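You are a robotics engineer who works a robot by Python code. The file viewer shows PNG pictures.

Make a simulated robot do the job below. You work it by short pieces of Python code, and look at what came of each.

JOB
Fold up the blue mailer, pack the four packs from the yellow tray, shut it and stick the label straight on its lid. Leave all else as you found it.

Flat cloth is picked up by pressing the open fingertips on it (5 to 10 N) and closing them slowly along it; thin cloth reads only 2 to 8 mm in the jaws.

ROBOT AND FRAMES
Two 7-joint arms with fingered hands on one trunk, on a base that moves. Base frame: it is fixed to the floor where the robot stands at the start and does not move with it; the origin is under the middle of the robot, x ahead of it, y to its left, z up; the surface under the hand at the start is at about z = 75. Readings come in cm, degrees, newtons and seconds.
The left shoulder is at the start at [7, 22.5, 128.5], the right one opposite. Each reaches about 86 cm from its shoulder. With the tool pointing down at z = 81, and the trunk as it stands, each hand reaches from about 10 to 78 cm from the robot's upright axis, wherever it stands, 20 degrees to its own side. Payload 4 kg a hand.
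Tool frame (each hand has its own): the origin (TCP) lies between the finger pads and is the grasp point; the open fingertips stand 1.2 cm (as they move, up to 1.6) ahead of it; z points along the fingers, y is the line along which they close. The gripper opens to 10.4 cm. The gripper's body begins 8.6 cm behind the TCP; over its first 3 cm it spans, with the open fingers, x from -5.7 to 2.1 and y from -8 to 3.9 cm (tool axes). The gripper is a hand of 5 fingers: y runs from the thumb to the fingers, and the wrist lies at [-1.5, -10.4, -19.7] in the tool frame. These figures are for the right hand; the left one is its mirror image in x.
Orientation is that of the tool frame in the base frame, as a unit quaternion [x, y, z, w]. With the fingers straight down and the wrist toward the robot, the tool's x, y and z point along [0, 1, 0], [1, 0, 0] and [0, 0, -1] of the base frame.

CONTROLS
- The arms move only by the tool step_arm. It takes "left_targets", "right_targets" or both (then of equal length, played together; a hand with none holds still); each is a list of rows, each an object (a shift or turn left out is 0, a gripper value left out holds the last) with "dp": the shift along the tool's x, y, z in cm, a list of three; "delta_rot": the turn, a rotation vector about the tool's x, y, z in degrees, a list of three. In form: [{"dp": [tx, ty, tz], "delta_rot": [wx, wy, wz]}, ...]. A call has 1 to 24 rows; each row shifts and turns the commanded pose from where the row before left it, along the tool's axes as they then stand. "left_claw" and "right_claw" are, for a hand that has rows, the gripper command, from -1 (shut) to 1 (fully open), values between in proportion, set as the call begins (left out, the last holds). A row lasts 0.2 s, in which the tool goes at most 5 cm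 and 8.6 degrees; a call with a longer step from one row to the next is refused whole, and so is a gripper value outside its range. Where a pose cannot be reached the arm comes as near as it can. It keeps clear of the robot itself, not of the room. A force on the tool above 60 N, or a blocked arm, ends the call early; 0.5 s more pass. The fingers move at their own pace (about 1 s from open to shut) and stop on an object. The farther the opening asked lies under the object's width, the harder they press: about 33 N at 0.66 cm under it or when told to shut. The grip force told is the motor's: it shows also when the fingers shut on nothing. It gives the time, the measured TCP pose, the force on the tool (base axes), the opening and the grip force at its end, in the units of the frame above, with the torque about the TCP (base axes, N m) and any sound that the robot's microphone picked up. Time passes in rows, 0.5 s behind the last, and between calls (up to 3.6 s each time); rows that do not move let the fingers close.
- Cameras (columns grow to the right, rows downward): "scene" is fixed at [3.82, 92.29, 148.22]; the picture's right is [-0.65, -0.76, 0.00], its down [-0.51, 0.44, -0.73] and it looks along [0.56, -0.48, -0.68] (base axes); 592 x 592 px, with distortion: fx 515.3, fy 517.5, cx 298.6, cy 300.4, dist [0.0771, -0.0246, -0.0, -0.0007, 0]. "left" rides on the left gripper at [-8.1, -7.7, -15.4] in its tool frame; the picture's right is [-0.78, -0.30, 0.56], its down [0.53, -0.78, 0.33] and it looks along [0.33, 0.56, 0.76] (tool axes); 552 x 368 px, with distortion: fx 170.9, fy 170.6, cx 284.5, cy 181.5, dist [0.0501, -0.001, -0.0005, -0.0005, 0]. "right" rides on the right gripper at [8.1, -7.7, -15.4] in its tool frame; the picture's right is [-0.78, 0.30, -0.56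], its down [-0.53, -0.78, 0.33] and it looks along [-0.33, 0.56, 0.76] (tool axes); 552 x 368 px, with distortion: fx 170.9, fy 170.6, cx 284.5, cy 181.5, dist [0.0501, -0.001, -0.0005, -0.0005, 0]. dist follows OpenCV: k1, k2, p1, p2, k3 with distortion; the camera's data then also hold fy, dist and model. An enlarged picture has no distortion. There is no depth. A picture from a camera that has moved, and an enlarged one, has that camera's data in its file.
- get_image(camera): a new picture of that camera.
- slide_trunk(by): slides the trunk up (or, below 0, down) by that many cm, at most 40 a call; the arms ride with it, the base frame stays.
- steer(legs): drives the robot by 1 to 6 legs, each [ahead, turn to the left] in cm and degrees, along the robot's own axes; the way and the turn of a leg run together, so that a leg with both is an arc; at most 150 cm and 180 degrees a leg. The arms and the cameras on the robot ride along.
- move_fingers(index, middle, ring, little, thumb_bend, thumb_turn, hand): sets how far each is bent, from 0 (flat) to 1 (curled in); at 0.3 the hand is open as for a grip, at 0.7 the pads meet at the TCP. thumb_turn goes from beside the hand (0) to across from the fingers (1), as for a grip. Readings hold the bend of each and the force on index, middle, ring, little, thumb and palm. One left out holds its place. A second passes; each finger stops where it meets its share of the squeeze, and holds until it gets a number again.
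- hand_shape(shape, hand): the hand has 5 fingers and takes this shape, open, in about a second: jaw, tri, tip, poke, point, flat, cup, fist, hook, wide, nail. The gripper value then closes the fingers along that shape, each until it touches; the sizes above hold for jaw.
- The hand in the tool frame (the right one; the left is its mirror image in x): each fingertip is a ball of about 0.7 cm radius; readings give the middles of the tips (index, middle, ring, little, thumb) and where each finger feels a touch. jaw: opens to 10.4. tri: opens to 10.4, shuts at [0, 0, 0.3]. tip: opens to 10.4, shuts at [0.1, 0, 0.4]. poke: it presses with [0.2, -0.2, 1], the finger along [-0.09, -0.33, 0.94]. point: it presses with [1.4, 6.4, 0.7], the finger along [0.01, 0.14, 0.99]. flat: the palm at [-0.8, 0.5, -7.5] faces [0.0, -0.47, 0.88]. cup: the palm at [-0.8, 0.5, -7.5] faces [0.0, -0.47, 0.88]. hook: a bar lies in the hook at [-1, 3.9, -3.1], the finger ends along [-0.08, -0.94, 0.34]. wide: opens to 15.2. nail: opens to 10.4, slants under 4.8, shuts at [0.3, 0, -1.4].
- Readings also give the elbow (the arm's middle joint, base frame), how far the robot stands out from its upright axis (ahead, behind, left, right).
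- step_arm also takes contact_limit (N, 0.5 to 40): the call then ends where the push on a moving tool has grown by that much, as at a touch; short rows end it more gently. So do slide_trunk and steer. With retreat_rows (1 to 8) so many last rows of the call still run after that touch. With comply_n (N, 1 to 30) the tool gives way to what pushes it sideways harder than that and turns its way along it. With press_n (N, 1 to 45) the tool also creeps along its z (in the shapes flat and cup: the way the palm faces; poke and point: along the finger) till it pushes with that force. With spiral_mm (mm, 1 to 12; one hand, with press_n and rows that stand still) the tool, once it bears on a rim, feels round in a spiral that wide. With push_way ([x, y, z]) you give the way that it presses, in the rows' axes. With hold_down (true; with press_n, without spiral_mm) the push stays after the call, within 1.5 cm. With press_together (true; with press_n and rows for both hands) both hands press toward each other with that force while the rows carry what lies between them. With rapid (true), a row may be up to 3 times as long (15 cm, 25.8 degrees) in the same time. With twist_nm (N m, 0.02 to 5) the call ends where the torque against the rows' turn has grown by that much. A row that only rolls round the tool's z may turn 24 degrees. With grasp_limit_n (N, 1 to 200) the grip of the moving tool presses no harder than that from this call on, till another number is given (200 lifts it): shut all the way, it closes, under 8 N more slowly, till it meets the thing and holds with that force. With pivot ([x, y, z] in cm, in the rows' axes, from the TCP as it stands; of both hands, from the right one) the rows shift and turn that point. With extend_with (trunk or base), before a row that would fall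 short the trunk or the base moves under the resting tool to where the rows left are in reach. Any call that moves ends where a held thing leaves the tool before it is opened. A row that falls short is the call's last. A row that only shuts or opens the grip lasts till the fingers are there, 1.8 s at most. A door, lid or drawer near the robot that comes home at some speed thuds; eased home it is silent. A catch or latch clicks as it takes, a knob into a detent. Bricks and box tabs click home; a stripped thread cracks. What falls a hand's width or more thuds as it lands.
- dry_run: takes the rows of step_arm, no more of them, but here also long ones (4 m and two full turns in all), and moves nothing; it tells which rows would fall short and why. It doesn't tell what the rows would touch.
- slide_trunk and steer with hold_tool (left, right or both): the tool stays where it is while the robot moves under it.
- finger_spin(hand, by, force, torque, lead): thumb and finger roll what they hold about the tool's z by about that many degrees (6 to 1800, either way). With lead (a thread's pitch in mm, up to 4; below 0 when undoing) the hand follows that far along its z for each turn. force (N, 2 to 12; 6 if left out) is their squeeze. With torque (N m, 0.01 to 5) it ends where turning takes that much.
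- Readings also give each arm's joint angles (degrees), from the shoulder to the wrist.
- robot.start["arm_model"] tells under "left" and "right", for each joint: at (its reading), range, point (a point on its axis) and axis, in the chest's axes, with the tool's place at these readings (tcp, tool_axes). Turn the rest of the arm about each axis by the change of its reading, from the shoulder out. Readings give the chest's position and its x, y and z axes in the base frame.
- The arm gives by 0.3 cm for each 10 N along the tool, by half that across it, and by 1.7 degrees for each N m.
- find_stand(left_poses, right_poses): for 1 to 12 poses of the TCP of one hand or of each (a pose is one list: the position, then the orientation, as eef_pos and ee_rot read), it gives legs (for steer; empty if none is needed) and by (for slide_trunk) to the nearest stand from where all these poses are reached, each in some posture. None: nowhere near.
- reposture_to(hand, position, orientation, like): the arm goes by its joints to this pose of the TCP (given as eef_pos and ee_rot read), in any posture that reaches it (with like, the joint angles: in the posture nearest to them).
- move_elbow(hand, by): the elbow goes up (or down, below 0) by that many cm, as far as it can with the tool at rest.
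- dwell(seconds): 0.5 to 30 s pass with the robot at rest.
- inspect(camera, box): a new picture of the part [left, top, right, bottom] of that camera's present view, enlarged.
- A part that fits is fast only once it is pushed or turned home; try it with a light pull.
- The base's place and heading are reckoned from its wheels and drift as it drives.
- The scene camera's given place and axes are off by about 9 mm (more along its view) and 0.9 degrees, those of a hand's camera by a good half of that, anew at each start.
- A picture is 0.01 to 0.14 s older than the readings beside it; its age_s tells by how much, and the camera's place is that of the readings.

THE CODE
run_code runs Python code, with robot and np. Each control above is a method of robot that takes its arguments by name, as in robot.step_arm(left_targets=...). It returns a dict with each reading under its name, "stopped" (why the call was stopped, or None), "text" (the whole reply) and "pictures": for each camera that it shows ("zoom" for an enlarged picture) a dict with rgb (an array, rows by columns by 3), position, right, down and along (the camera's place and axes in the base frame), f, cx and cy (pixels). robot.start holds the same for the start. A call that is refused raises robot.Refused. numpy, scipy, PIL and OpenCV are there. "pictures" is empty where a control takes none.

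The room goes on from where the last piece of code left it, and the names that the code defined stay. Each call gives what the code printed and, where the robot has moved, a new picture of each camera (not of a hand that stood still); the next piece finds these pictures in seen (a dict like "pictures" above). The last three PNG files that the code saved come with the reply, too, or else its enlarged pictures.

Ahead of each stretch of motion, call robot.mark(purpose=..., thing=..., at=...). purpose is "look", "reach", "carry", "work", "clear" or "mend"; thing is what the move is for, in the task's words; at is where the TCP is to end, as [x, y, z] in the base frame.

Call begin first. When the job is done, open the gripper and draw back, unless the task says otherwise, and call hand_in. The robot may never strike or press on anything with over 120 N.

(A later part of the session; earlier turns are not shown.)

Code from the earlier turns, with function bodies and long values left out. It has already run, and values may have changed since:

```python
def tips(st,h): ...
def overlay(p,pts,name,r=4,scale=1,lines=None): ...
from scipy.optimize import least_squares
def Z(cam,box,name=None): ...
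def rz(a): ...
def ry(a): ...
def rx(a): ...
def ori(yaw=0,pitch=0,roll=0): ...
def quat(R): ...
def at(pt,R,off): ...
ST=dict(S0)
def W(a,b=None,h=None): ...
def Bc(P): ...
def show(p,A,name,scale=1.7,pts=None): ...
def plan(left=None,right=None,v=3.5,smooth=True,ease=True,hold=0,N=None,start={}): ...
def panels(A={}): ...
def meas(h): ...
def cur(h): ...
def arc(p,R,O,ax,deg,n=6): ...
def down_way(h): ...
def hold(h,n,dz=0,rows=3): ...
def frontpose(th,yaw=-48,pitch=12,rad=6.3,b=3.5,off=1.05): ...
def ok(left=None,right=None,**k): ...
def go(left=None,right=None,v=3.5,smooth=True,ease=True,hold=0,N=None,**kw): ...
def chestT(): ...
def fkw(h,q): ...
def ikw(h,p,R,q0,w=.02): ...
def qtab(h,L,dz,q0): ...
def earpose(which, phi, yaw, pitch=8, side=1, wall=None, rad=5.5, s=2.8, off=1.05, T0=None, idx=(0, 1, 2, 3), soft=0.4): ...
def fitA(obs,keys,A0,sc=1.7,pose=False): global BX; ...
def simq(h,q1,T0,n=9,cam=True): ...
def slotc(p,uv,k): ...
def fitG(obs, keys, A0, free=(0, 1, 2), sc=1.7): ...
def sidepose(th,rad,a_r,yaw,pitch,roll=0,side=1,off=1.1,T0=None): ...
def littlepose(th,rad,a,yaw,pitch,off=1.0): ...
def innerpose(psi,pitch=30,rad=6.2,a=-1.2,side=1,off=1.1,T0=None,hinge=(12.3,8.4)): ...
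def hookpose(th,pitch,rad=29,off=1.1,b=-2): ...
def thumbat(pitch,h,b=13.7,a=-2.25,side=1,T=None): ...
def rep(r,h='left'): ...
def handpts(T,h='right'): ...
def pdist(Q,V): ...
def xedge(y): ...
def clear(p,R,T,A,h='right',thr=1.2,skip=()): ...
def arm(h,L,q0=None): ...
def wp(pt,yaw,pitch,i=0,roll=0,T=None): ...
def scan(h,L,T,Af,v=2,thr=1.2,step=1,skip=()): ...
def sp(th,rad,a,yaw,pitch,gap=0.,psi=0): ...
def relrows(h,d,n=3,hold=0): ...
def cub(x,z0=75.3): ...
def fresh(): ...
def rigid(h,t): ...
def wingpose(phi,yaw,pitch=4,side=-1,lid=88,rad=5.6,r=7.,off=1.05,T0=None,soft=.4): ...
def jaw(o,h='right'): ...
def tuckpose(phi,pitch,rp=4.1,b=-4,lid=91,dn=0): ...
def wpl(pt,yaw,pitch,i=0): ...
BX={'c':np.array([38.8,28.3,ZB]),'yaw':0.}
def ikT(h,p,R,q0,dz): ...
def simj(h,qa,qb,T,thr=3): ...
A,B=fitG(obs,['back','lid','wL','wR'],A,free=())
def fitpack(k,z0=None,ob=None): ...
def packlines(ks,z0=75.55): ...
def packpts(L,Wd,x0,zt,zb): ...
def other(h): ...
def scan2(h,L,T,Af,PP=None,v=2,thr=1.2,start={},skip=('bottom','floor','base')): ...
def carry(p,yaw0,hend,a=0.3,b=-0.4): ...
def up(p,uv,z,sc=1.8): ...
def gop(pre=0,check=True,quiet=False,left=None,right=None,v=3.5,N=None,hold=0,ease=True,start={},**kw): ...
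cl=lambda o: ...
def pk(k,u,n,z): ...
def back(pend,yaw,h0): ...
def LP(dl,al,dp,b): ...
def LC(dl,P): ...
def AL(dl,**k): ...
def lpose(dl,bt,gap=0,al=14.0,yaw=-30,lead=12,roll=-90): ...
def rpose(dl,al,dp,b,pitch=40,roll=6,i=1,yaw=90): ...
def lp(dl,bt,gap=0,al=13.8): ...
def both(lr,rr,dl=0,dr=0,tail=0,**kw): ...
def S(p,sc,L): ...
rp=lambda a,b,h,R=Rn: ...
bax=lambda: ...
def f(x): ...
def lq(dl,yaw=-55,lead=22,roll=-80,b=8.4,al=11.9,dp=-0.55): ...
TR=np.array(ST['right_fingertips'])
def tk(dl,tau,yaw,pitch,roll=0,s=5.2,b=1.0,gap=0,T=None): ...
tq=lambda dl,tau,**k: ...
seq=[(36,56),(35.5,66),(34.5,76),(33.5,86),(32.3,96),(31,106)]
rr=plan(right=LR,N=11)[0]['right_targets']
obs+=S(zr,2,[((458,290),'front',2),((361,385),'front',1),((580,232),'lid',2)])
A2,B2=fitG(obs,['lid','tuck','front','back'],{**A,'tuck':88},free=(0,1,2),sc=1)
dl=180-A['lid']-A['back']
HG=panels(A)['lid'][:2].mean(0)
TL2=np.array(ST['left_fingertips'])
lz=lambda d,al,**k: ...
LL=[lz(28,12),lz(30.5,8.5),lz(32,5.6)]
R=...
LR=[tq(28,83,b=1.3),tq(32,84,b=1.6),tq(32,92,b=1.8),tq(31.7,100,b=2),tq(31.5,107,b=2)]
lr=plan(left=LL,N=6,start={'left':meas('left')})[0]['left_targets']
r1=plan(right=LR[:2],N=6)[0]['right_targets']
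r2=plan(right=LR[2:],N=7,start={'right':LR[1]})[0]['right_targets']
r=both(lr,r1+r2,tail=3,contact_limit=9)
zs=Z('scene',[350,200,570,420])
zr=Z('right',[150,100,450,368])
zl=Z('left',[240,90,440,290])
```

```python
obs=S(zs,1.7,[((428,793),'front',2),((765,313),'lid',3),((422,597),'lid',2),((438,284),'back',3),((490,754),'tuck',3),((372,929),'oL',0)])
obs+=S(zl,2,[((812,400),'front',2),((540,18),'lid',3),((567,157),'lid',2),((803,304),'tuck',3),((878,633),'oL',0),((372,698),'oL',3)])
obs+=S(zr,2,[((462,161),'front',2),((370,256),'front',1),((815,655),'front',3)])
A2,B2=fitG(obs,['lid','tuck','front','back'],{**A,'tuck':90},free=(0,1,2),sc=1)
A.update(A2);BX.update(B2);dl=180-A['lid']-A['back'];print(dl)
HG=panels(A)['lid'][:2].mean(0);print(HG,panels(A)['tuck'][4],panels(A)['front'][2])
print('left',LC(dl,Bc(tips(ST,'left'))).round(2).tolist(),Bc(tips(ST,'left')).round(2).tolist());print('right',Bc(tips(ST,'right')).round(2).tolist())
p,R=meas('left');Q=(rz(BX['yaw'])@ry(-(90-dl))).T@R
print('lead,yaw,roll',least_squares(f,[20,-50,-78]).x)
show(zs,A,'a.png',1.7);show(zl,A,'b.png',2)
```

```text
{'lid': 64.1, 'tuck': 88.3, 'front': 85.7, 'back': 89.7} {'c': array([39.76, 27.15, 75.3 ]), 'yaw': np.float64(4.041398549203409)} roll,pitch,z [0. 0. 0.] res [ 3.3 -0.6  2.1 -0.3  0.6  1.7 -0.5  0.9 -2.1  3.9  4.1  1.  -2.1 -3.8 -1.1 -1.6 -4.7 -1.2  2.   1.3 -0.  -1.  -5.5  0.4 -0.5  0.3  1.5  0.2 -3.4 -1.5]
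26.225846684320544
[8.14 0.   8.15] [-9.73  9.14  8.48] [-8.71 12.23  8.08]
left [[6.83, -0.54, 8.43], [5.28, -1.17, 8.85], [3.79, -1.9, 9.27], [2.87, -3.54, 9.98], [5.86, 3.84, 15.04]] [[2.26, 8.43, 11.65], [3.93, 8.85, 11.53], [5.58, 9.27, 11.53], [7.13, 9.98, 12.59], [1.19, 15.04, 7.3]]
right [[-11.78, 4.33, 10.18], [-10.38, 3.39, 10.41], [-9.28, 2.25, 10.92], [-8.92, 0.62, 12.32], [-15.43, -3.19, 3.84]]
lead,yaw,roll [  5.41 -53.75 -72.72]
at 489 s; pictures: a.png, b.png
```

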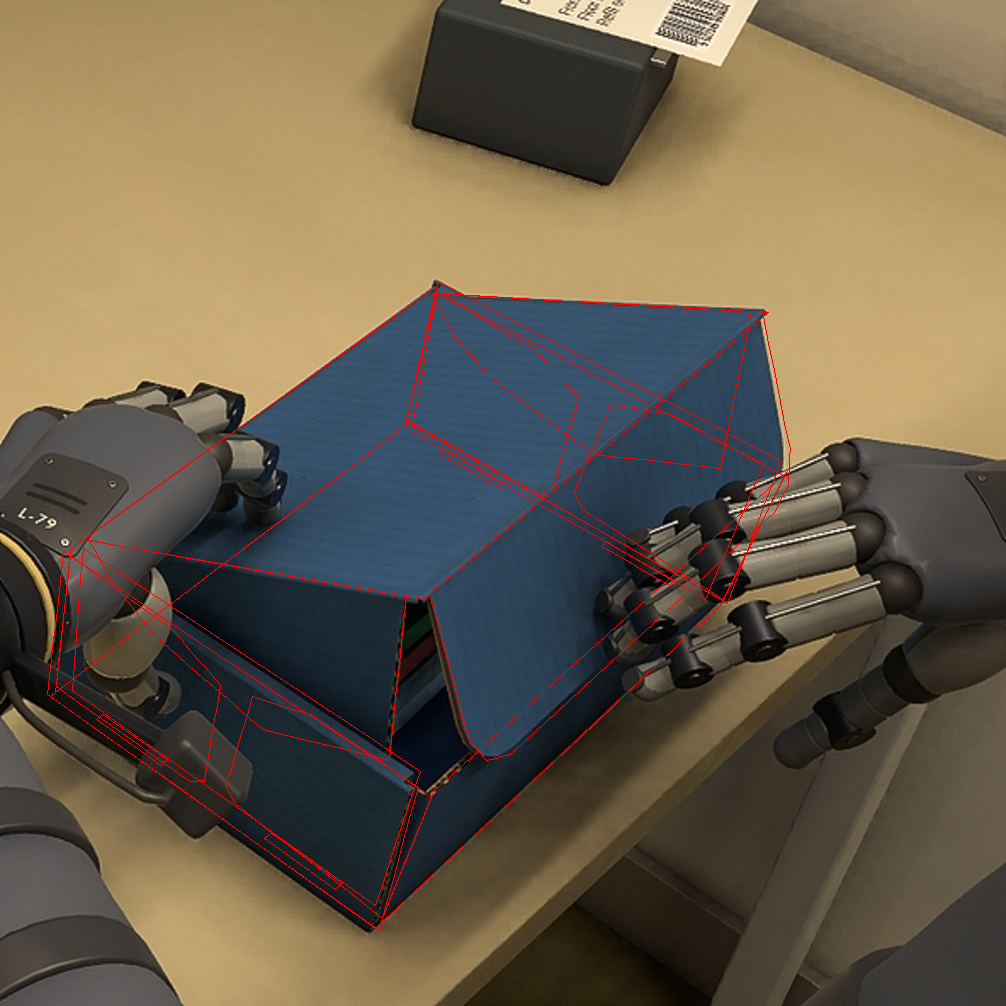

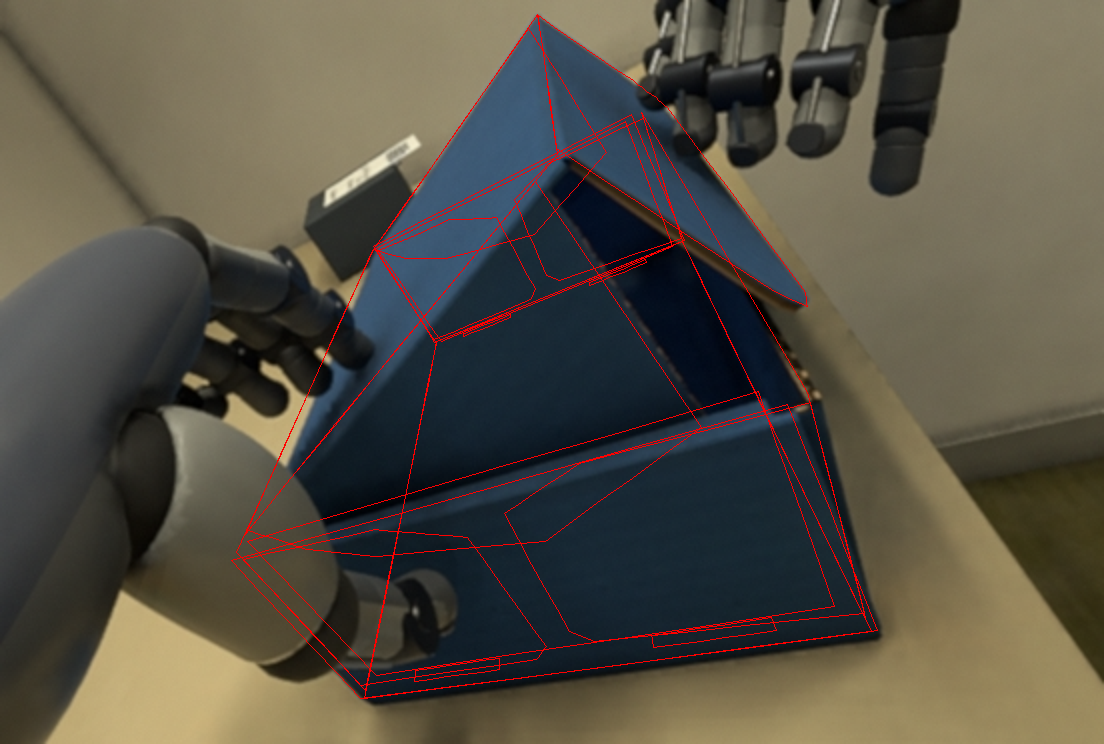

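```python
p,R=meas('left');TL2=np.array(ST['left_fingertips'])
tp=lambda a,b,h,R=R:(at(W(a,b,h),R,TL2[4]),R)
LL=[tp(1.1,14.7,8.6),tp(0.8,13.2,9.1),tp(0.7,12.35,8.95)]
print([clear(*x,TL2,AL(32,tuck=86),'left',0.8) for x in LL])
LR=[tq(29,86.5,b=2.6,gap=-.05),tq(32,86,b=3.0,gap=-.05)]
lr=plan(left=LL,N=5,start={'left':meas('left')})[0]['left_targets'];rr=plan(right=LR,N=5)[0]['right_targets']
robot.mark(purpose='mend',thing='mailer left wall',at=[float(x) for x in LL[-1][0]])
r=both(lr,rr,contact_limit=8)
print(r['stopped'],Bc(tips(ST,'left')).round(2).tolist())
r=hold('left',14,dz=-0.3,rows=6)
print(r.get('left_touch'),Bc(tips(ST,'left')).round(2).tolist(),Bc(tips(ST,'right')).round(2).tolist())
A.update(AL(32,tuck=86))
zs=Z('scene',[350,200,570,420]);show(zs,A,'a.png',1.7)
zl=Z('left',[240,70,460,300]);show(zl,A,'b.png',2)
```

```text
[{'lid': ('f0', -0.0)}, {'lid': ('f0', 0.3), 'oL': ('th', 0.2), 'iL': ('th', 0.7)}, {'lid': ('f0', 0.1), 'wL': ('th', -0.0), 'oL': ('th', -0.1), 'iL': ('th', 0.0)}]
  * left_touch [None, None, None, None, [0.06, -4.15, 0.88]]
  * right_touch [None, None, [-3.15, 5.56, 0.81], None, None]
l p [40.58, 36.51, 86.79] F [0.6, 1.2, 2.2] M [0.13, 0.01, -0.04] w 6.39 ff [0.0, 0.0, 0.0, 0.0, 2.6, 0.0] el [9.84, 68.1, 98.96]
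r p [26.02, 27.5, 84.54] F [-1.5, -1.2, 0.2] M [0.11, -0.15, -0.02] w 8.98 ff [0.0, 0.0, 1.8, 0.1, 0.0, 0.0] el [-14.08, 2.61, 102.02]
None [[1.71, 5.75, 13.38], [3.38, 6.16, 13.26], [5.03, 6.58, 13.26], [6.58, 7.29, 14.33], [0.64, 12.37, 9.05]]
  * left_mean force [-1.24, 4.14, 13.5]
  * left_still pressing with 14
  * left_touch [None, None, None, None, [0.28, -4.06, 1.19]]
  * right_mean force [-1.74, -0.4, 1.17]
  * right_touch [None, None, [-3.14, 5.54, 0.8], None, None]
l p [40.65, 36.48, 86.57] F [-1.3, 2.5, 13.8] M [0.41, 0.17, 0.01] w 6.3 ff [0.0, 0.1, 0.0, 0.0, 13.7, 0.2] el [10.1, 68.05, 99.01]
r p [25.97, 27.52, 84.52] F [-1.6, 0.0, 0.7] M [0.04, -0.11, 0.04] w 8.98 ff [0.1, 0.0, 1.9, 0.0, 0.0, 0.1] el [-14.17, 3.13, 101.83]
[None, None, None, None, [0.28, -4.06, 1.19]] [[1.78, 5.7, 13.14], [3.45, 6.12, 13.02], [5.1, 6.54, 13.02], [6.66, 7.24, 14.08], [0.76, 12.15, 8.93]] [[-11.84, 5.29, 12.03], [-10.48, 4.29, 12.27], [-9.47, 3.22, 12.91], [-9.14, 1.48, 14.21], [-15.76, -2.12, 5.73]]
at 494 s; pictures: scene, right, left, a.png, b.png
```

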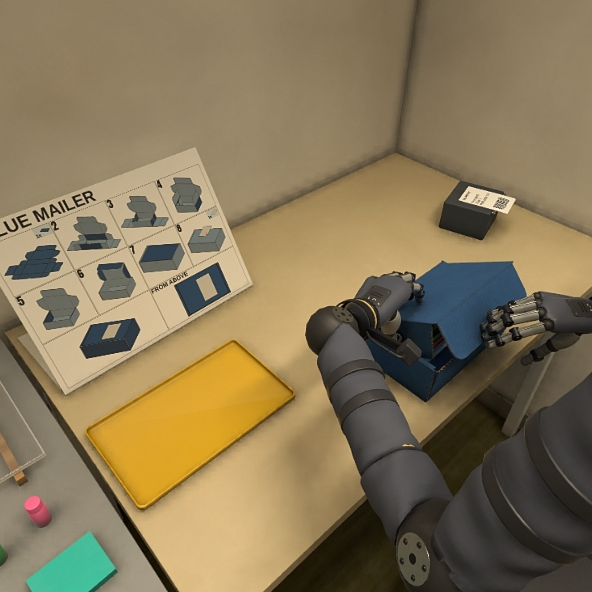

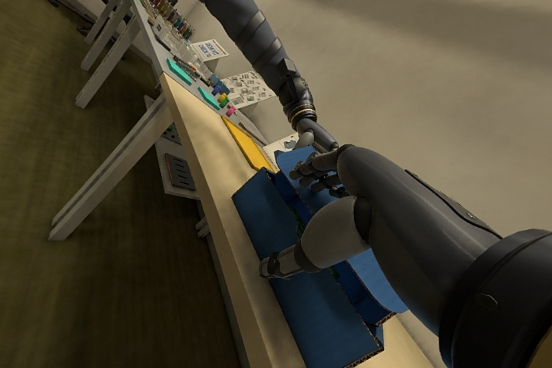

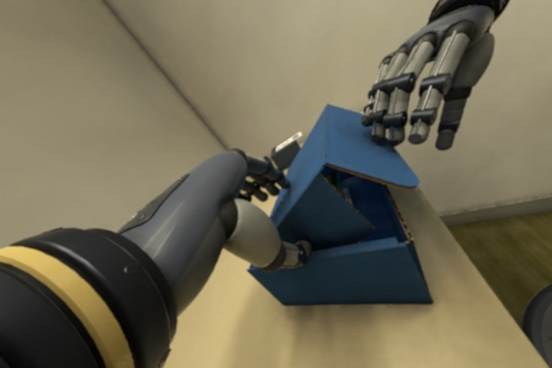

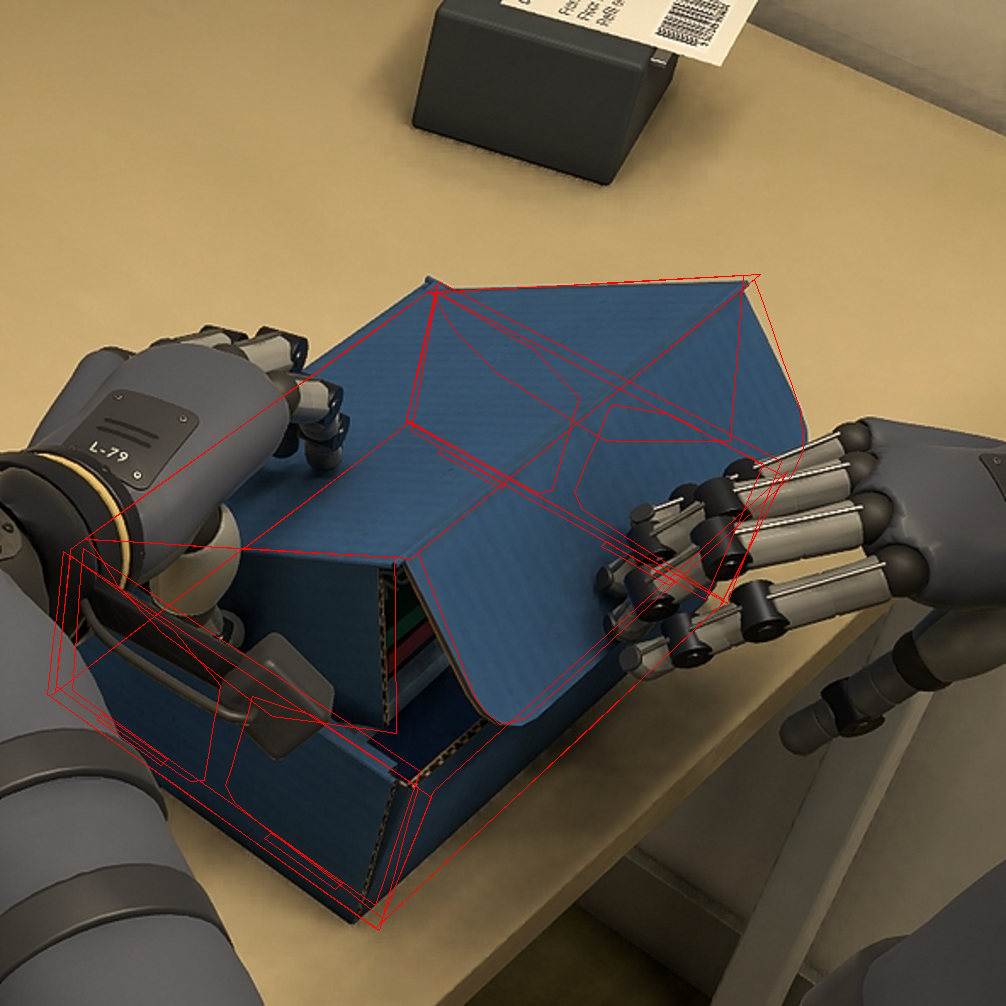

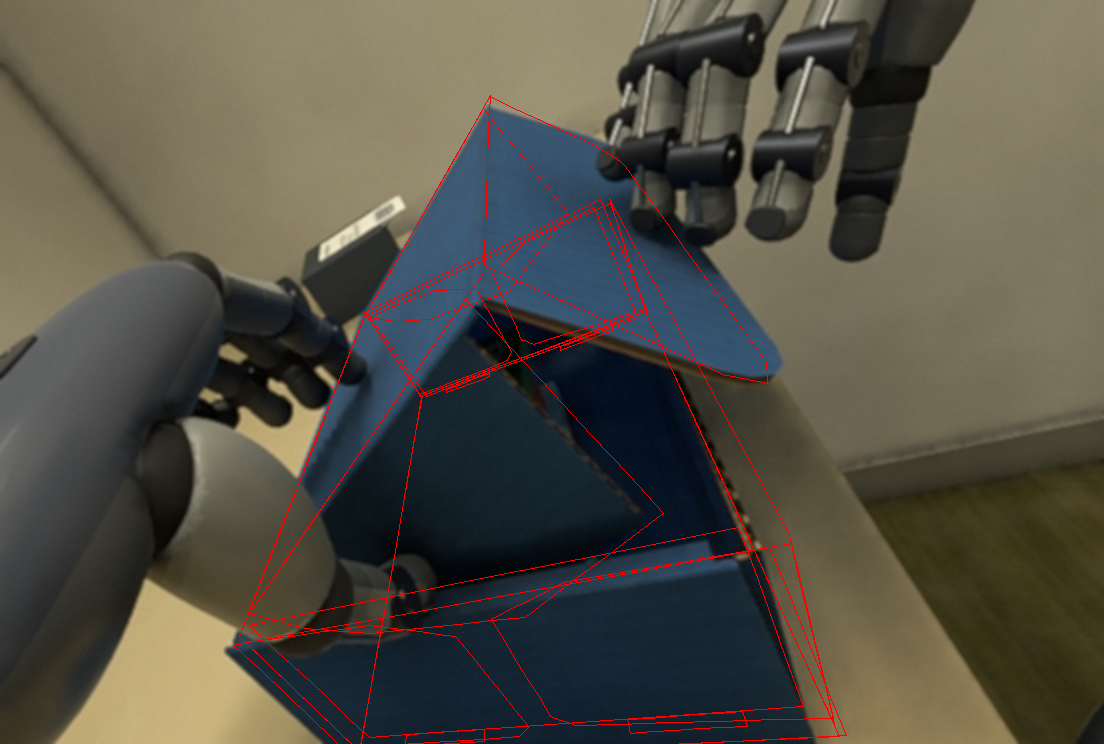

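```python
obs=S(zs,1.7,[((410,785),'front',2),((746,283),'lid',3),((400,560),'lid',2),((430,279),'back',3),((510,724),'tuck',3),((355,921),'oL',0)])
obs+=S(zl,2,[((758,546),'front',2),((488,106),'lid',3),((478,300),'lid',2),((768,381),'tuck',3),((228,651),'oL',2)])
A2,B2=fitG(obs,['lid','tuck'],{**A,'tuck':82},free=(0,1,2),sc=1)
A.update(A2);BX.update(B2);dl=180-A['lid']-A['back'];print(dl,Bc(tips(ST,'right')).round(2).tolist(),LC(dl,Bc(tips(ST,'left'))).round(2).tolist())
LR=[tq(d,t,b=3.2,gap=-.05) for d,t in[(32,88),(32,94),(31.8,100),(31.5,105.5)]]
robot.mark(purpose='work',thing='mailer tuck flap',at=[float(x) for x in LR[-1][0]])
r=go(right=LR,v=0.6,hold=3,contact_limit=6)
print(r['stopped'],Bc(tips(ST,'right')).round(2).tolist())
A.update(AL(31.5,tuck=105))
zs=Z('scene',[350,200,570,420]);show(zs,A,'a.png',1.7)
zl=Z('left',[240,70,460,300]);show(zl,A,'b.png',2)
zr=Z('right',[150,100,450,368]);show(zr,A,'c.png',2)
```

```text
{'lid': 59.9, 'tuck': 78.1} {'c': array([40.36, 27.23, 75.3 ]), 'yaw': np.float64(3.677760908877018)} roll,pitch,z [0. 0. 0.] res [ 3.3 -1.6  1.8 -1.6 -1.9  0.7 -1.7  0.6 -4.9  1.5  4.3  0.1 -1.2 -0.6  0.1 -0.  -2.8 -0.4  4.1 -0.1 -4.  -1.9]
30.347281572537838 [[-12.48, 5.17, 12.03], [-11.12, 4.18, 12.27], [-10.11, 3.12, 12.91], [-9.77, 1.38, 14.21], [-16.36, -2.26, 5.73]] [[8.57, -0.77, 5.67], [7.07, -1.51, 6.1], [5.65, -2.34, 6.53], [4.84, -4.04, 7.25], [7.36, 3.4, 12.11]]
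  * left_mean force [-0.41, 1.07, 13.72]
  * left_still pressing with 14
  * left_touch [None, None, None, None, [0.33, -4.17, 1.12]]
  * right_mean force [-2.8, -1.19, 1.52]
  * right_touch [None, None, [-3.14, 5.6, 0.71], None, None]
l p [40.68, 36.44, 86.6] F [-0.6, 2.2, 12.5] M [0.39, 0.1, 0.02] w 6.67 ff [0.0, 0.0, 0.1, 0.0, 13.5, 0.1] el [10.03, 68.02, 98.97]
r p [27.7, 28.33, 82.88] F [-1.9, -0.8, 0.1] M [0.07, -0.17, 0.07] w 8.98 ff [0.0, 0.0, 2.8, 0.0, 0.0, 0.0] el [-12.14, 3.17, 100.51]
None [[-10.67, 5.86, 10.39], [-9.31, 4.86, 10.61], [-8.3, 3.79, 11.25], [-7.96, 2.05, 12.54], [-14.62, -1.55, 4.1]]
at 496 s; pictures: scene, right, left, a.png, b.png, c.png
```

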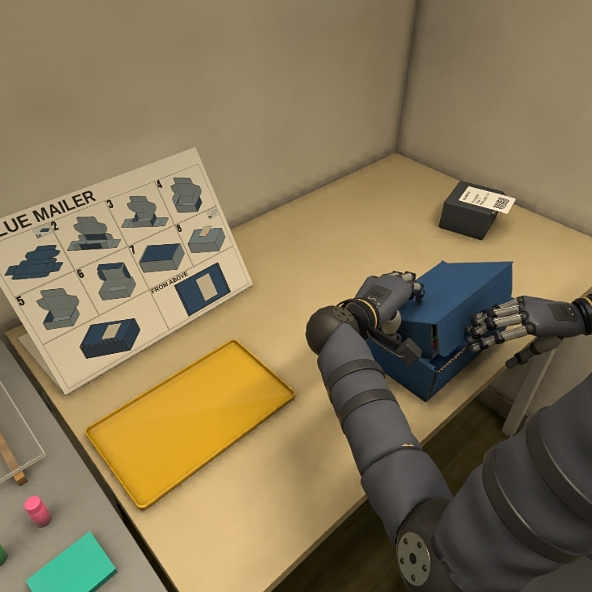

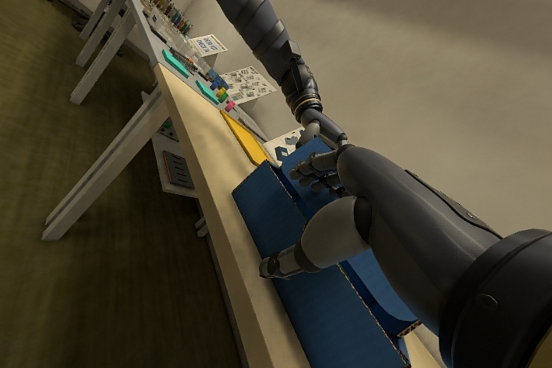

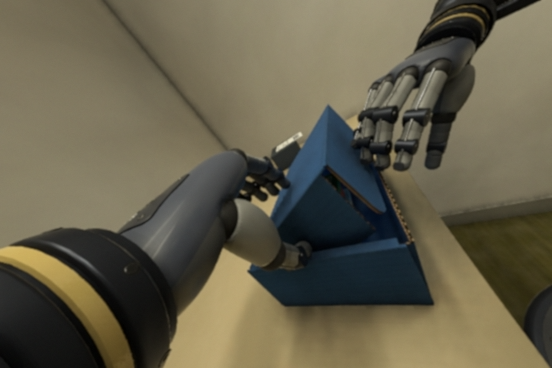

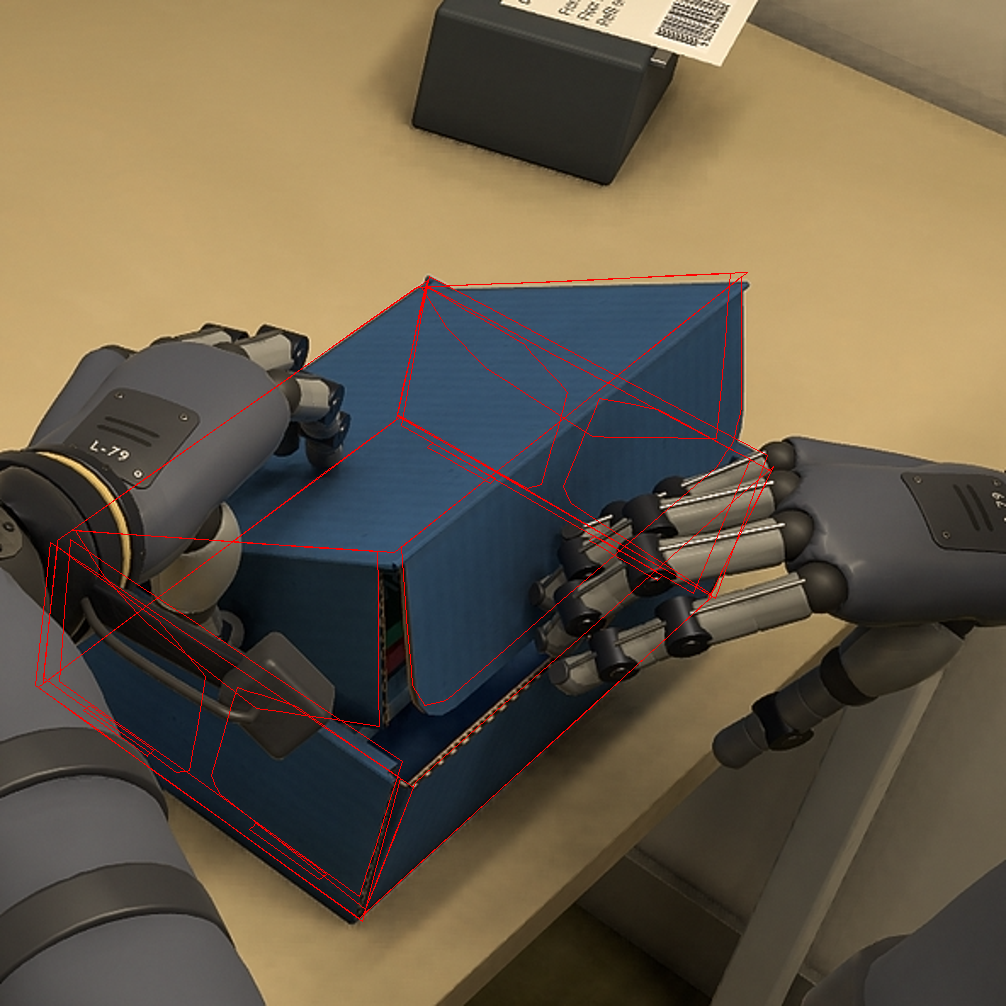

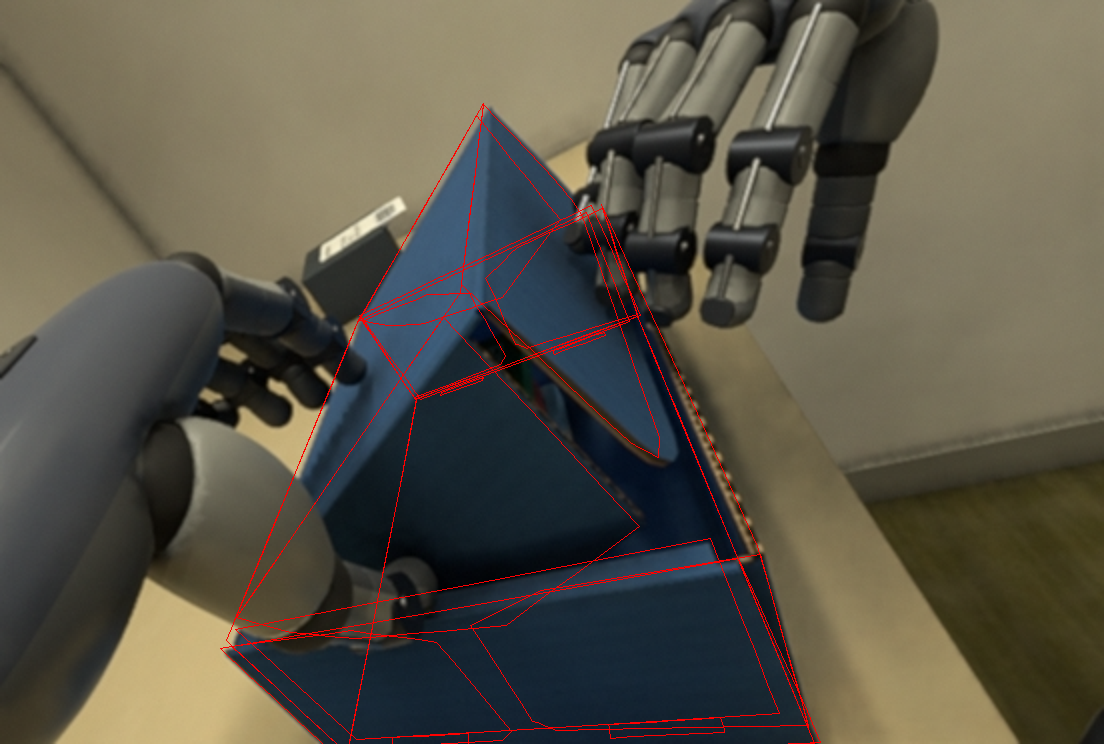

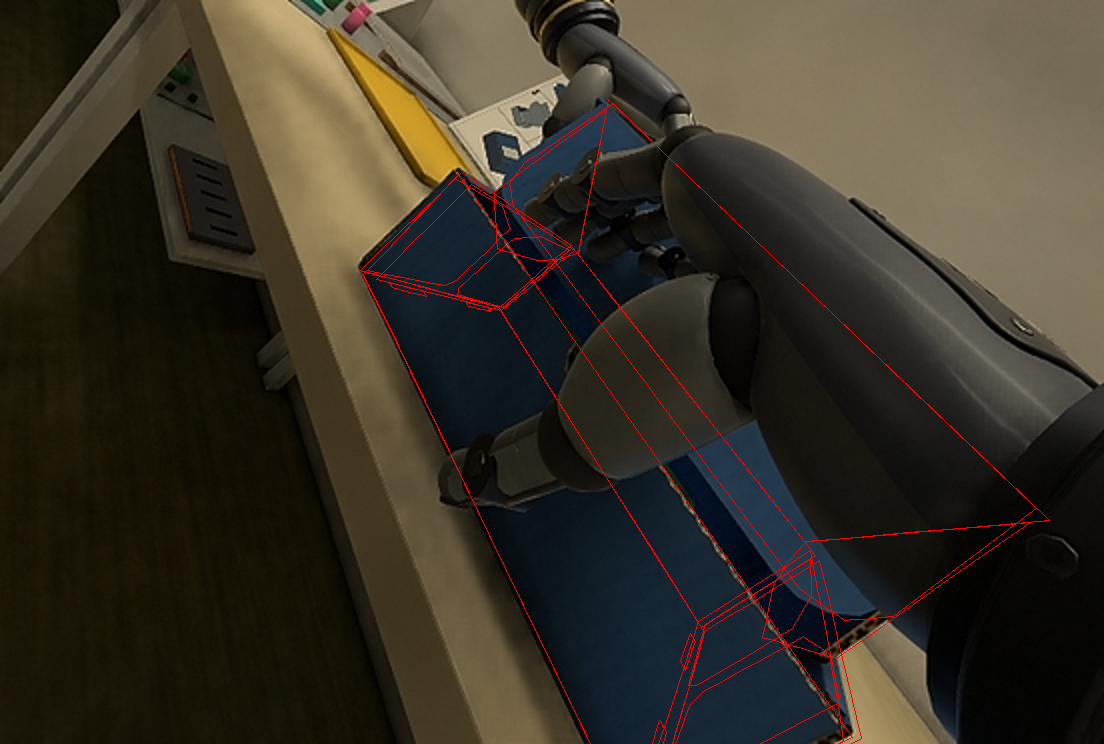

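```python
p,R=cur('left');TL2=np.array(ST['left_fingertips']);aax=rz(BX['yaw'])@[1.,0,0]
O=tips(ST,'left')[4]-[0,0,.5];print(Bc(p+R@TL2[4]),Bc(O))
LL=arc(p,R,O,aax,12.5,3)
pm,Rm_=meas('left');pe,Re=arc(pm,Rm_,O,aax,12.5,1)[0];print(LC(22.5,Bc(pe+TL2@Re.T)).round(2).tolist(),clear(pe,Re,TL2,AL(22.5,tuck=104),'left',1.0))
LR=[tq(27.5,104.5,b=3.2,gap=-.05,s=5.0),tq(23.5,103.5,b=3.2,gap=-.05,s=4.7)];print(Bc(LR[-1][0]+TR@LR[-1][1].T).round(2).tolist())
lr=plan(left=LL,N=6)[0]['left_targets'];rr=plan(right=LR,N=6)[0]['right_targets']
robot.mark(purpose='work',thing='mailer lid',at=[float(x) for x in LL[-1][0]])
r=both(lr,rr,tail=3)
print(r['stopped'],Bc(tips(ST,'left')).round(2).tolist(),Bc(tips(ST,'right')).round(2).tolist())
A.update(AL(22.5,tuck=104))
zs=Z('scene',[350,200,570,420]);show(zs,A,'a.png',1.7)
zl=Z('left',[240,70,460,300]);overlay(zl,None,'b.png',scale=2)
zr=Z('right',[150,100,450,368]);overlay(zr,None,'c.png',scale=2)
```

```text
[ 0.1  12.16  8.22] [ 0.1 12.2  8.5]
[[7.8, -0.55, 4.78], [6.25, -1.17, 5.21], [4.76, -1.89, 5.63], [3.79, -3.58, 6.09], [7.75, 2.3, 12.09]] {'lid': ('f0', -0.4), 'wL': ('th', -0.3), 'oL': ('th', -0.0), 'iL': ('th', -0.1)}
[[-10.74, 6.21, 8.38], [-9.38, 5.21, 8.61], [-8.28, 4.06, 9.29], [-8.03, 2.4, 10.54], [-14.72, -1.19, 2.11]]
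  * left_mean force [0.78, 1.53, 10.22]
  * left_touch [[-0.9, 4.13, 1.04], None, None, None, [0.07, -3.9, 0.88]]
  * right_mean force [-2.98, -1.11, 0.04]
  * right_touch [None, None, [-3.07, 5.45, 0.72], [-4.6, 5.74, -1.3], None]
l p [40.76, 36.09, 85.81] F [1.6, 1.8, 9.4] M [0.07, 0.05, 0.0] w 6.21 ff [3.6, 0.1, 0.0, 0.0, 8.0, 0.1] el [11.8, 68.5, 99.68]
r p [27.52, 28.73, 80.98] F [-2.0, -0.9, -0.5] M [0.03, -0.13, 0.02] w 8.98 ff [0.0, 0.0, 2.2, 0.6, 0.1, 0.0] el [-11.95, 3.03, 100.5]
None [[1.24, 4.96, 11.68], [2.91, 5.42, 11.57], [4.56, 5.86, 11.65], [6.11, 6.34, 12.83], [0.0, 12.23, 9.06]] [[-10.84, 6.27, 8.49], [-9.48, 5.28, 8.73], [-8.44, 4.19, 9.32], [-8.12, 2.51, 10.75], [-14.76, -1.14, 2.19]]
at 498 s; pictures: scene, right, left, a.png, b.png, c.png
```

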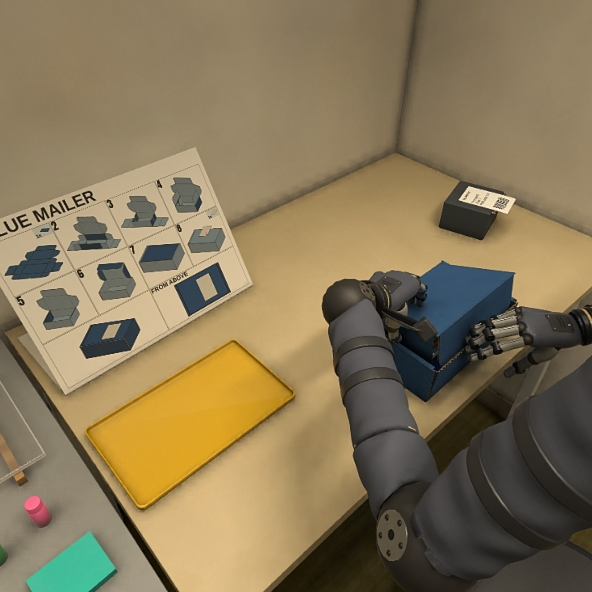

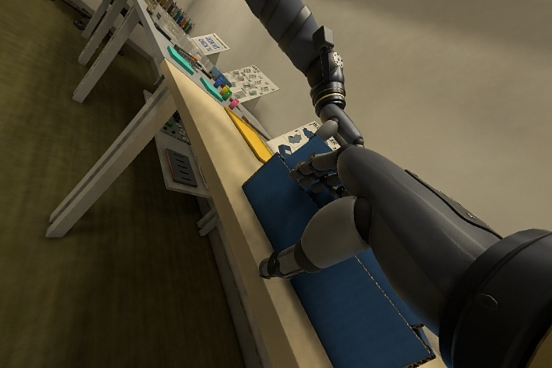

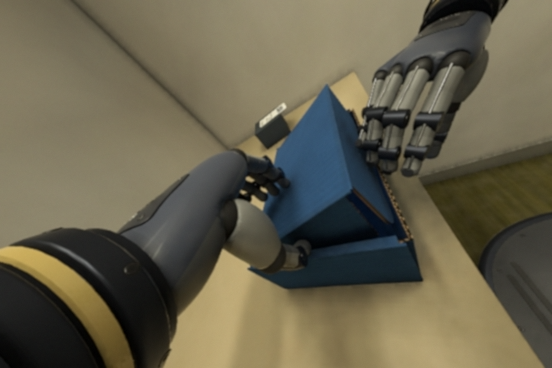

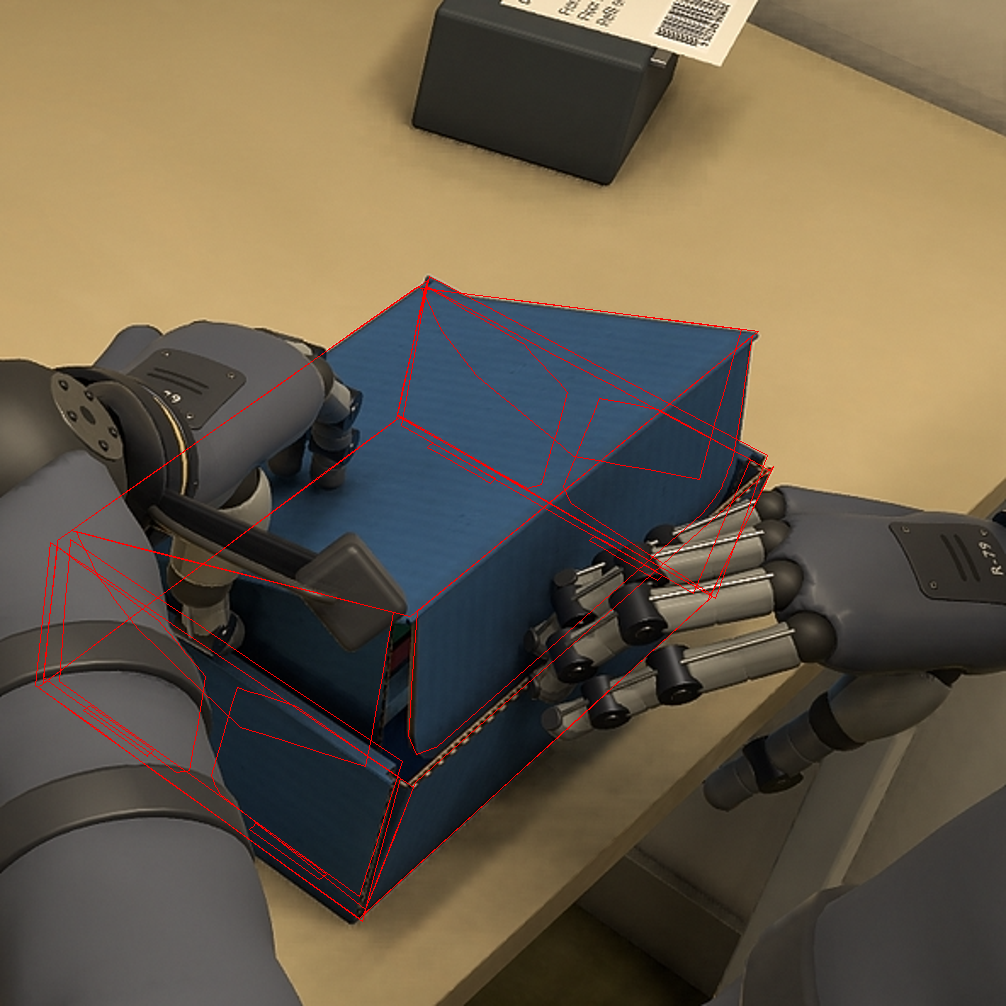

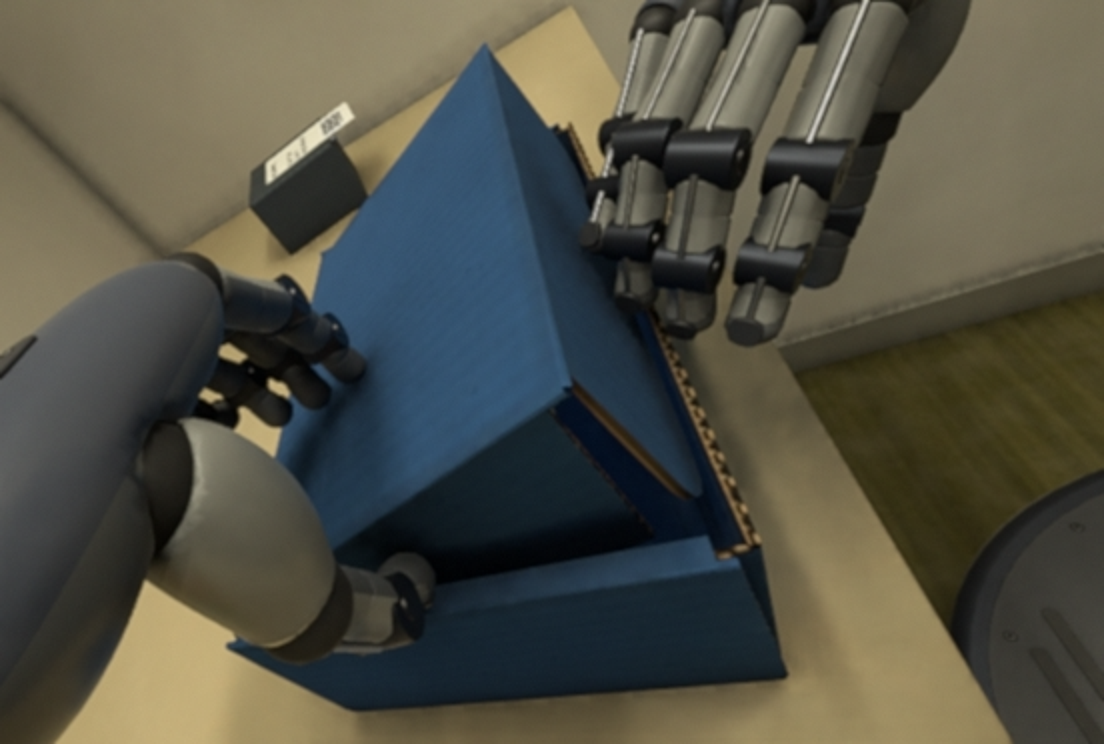

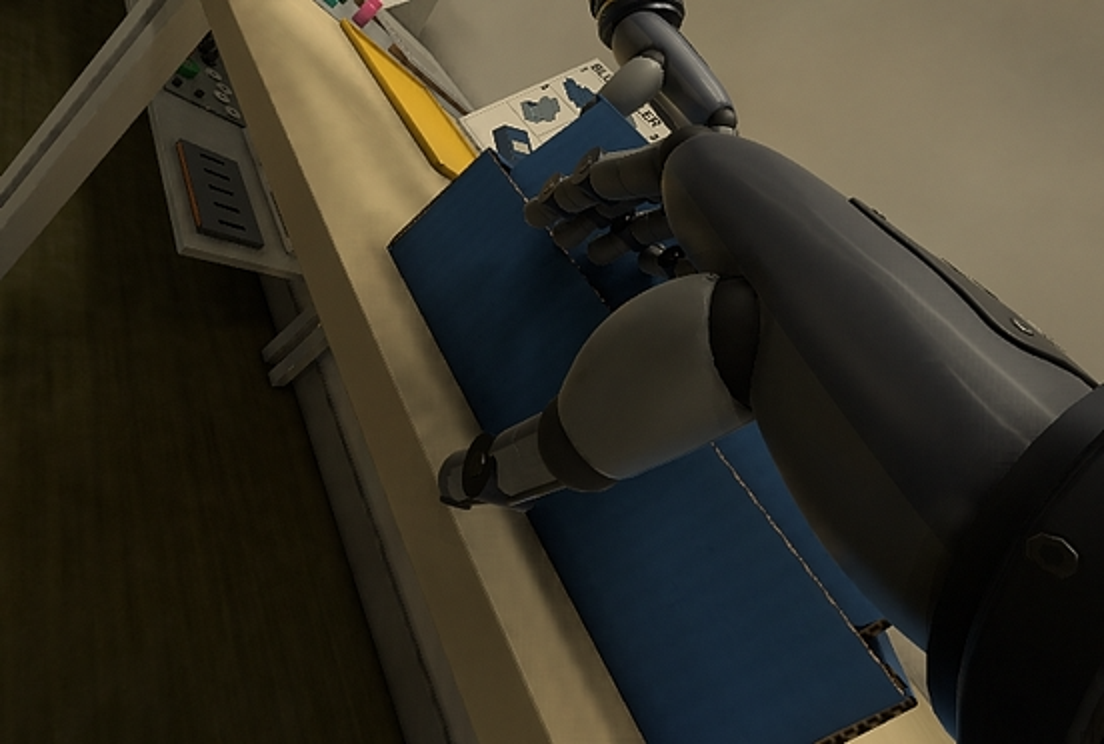

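```python
zs=Z('scene',[432,168,528,248]);overlay(zs,None,'a.png',scale=1.8)
zl=Z('left',[245,95,305,155]);overlay(zl,None,'b.png',scale=2)
print(ST['left_joint angles'],ST['right_joint angles'])
LB=np.array([[63.2,-8.2],[65.9,-15.5],[54.9,-19.2],[52.3,-11.9]]);e=(LB[2]+LB[3])/2;u=np.array([np.cos(np.radians(19)),np.sin(np.radians(19))])
P=np.r_[e+1.2*u,82.1]
for pitch in(60,68):
  for yaw in(19,0):
    R=ori(yaw,pitch,0);print(pitch,yaw);arm('right',[(P-[6,0,0],R),(P,R)])
    print(robot.find_stand(right_poses=[[*map(float,P),*map(float,quat(R))]])['text'][:300])
```

```text
[15.8, 24.7, -34.8, 94.8, 76.2, -55.7, -53.6] [-32.7, 13.1, -11.7, 108.5, 92.6, -34.9, -106.0]
60 19
  q [   9   28   28   35  133  -71 -126] e 0.0 el [ 10.  -5. 100.] wr [ 28. -24.  83.]
  q [  29   32   24    7  129  -76 -135] e 0.4 el [ 19.  -7. 105.] wr [ 34. -24.  83.]
legs: []
by: -30.0
60 0
  q [   0   13   38   58  133  -50 -128] e 0.0 el [ 6.  2. 97.] wr [ 26. -17.  83.]
  q [  11   16   36   46  131  -50 -132] e 0.0 el [12.  1. 98.] wr [ 32. -17.  83.]
legs: []
by: -20.0
68 19
  q [  22   31   29    8  134  -87 -138] e 0.3 el [ 16.  -7. 103.] wr [ 28. -24.  80.]
  q [  28   30   28    7  131  -79 -139] e 1.8 el [ 19.  -6. 105.] wr [ 34. -24.  80.]
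legs: []
by: -30.0
68 0
  q [   5   14   40   47  139  -62 -137] e 0.0 el [ 8.  1. 97.] wr [ 27. -17.  80.]
  q [  17   18   38   30  138  -64 -143] e 0.0 el [15. -0. 99.] wr [ 33. -17.  80.]
legs: []
by: -20.0
at 498 s; pictures: scene, a.png, b.png
```

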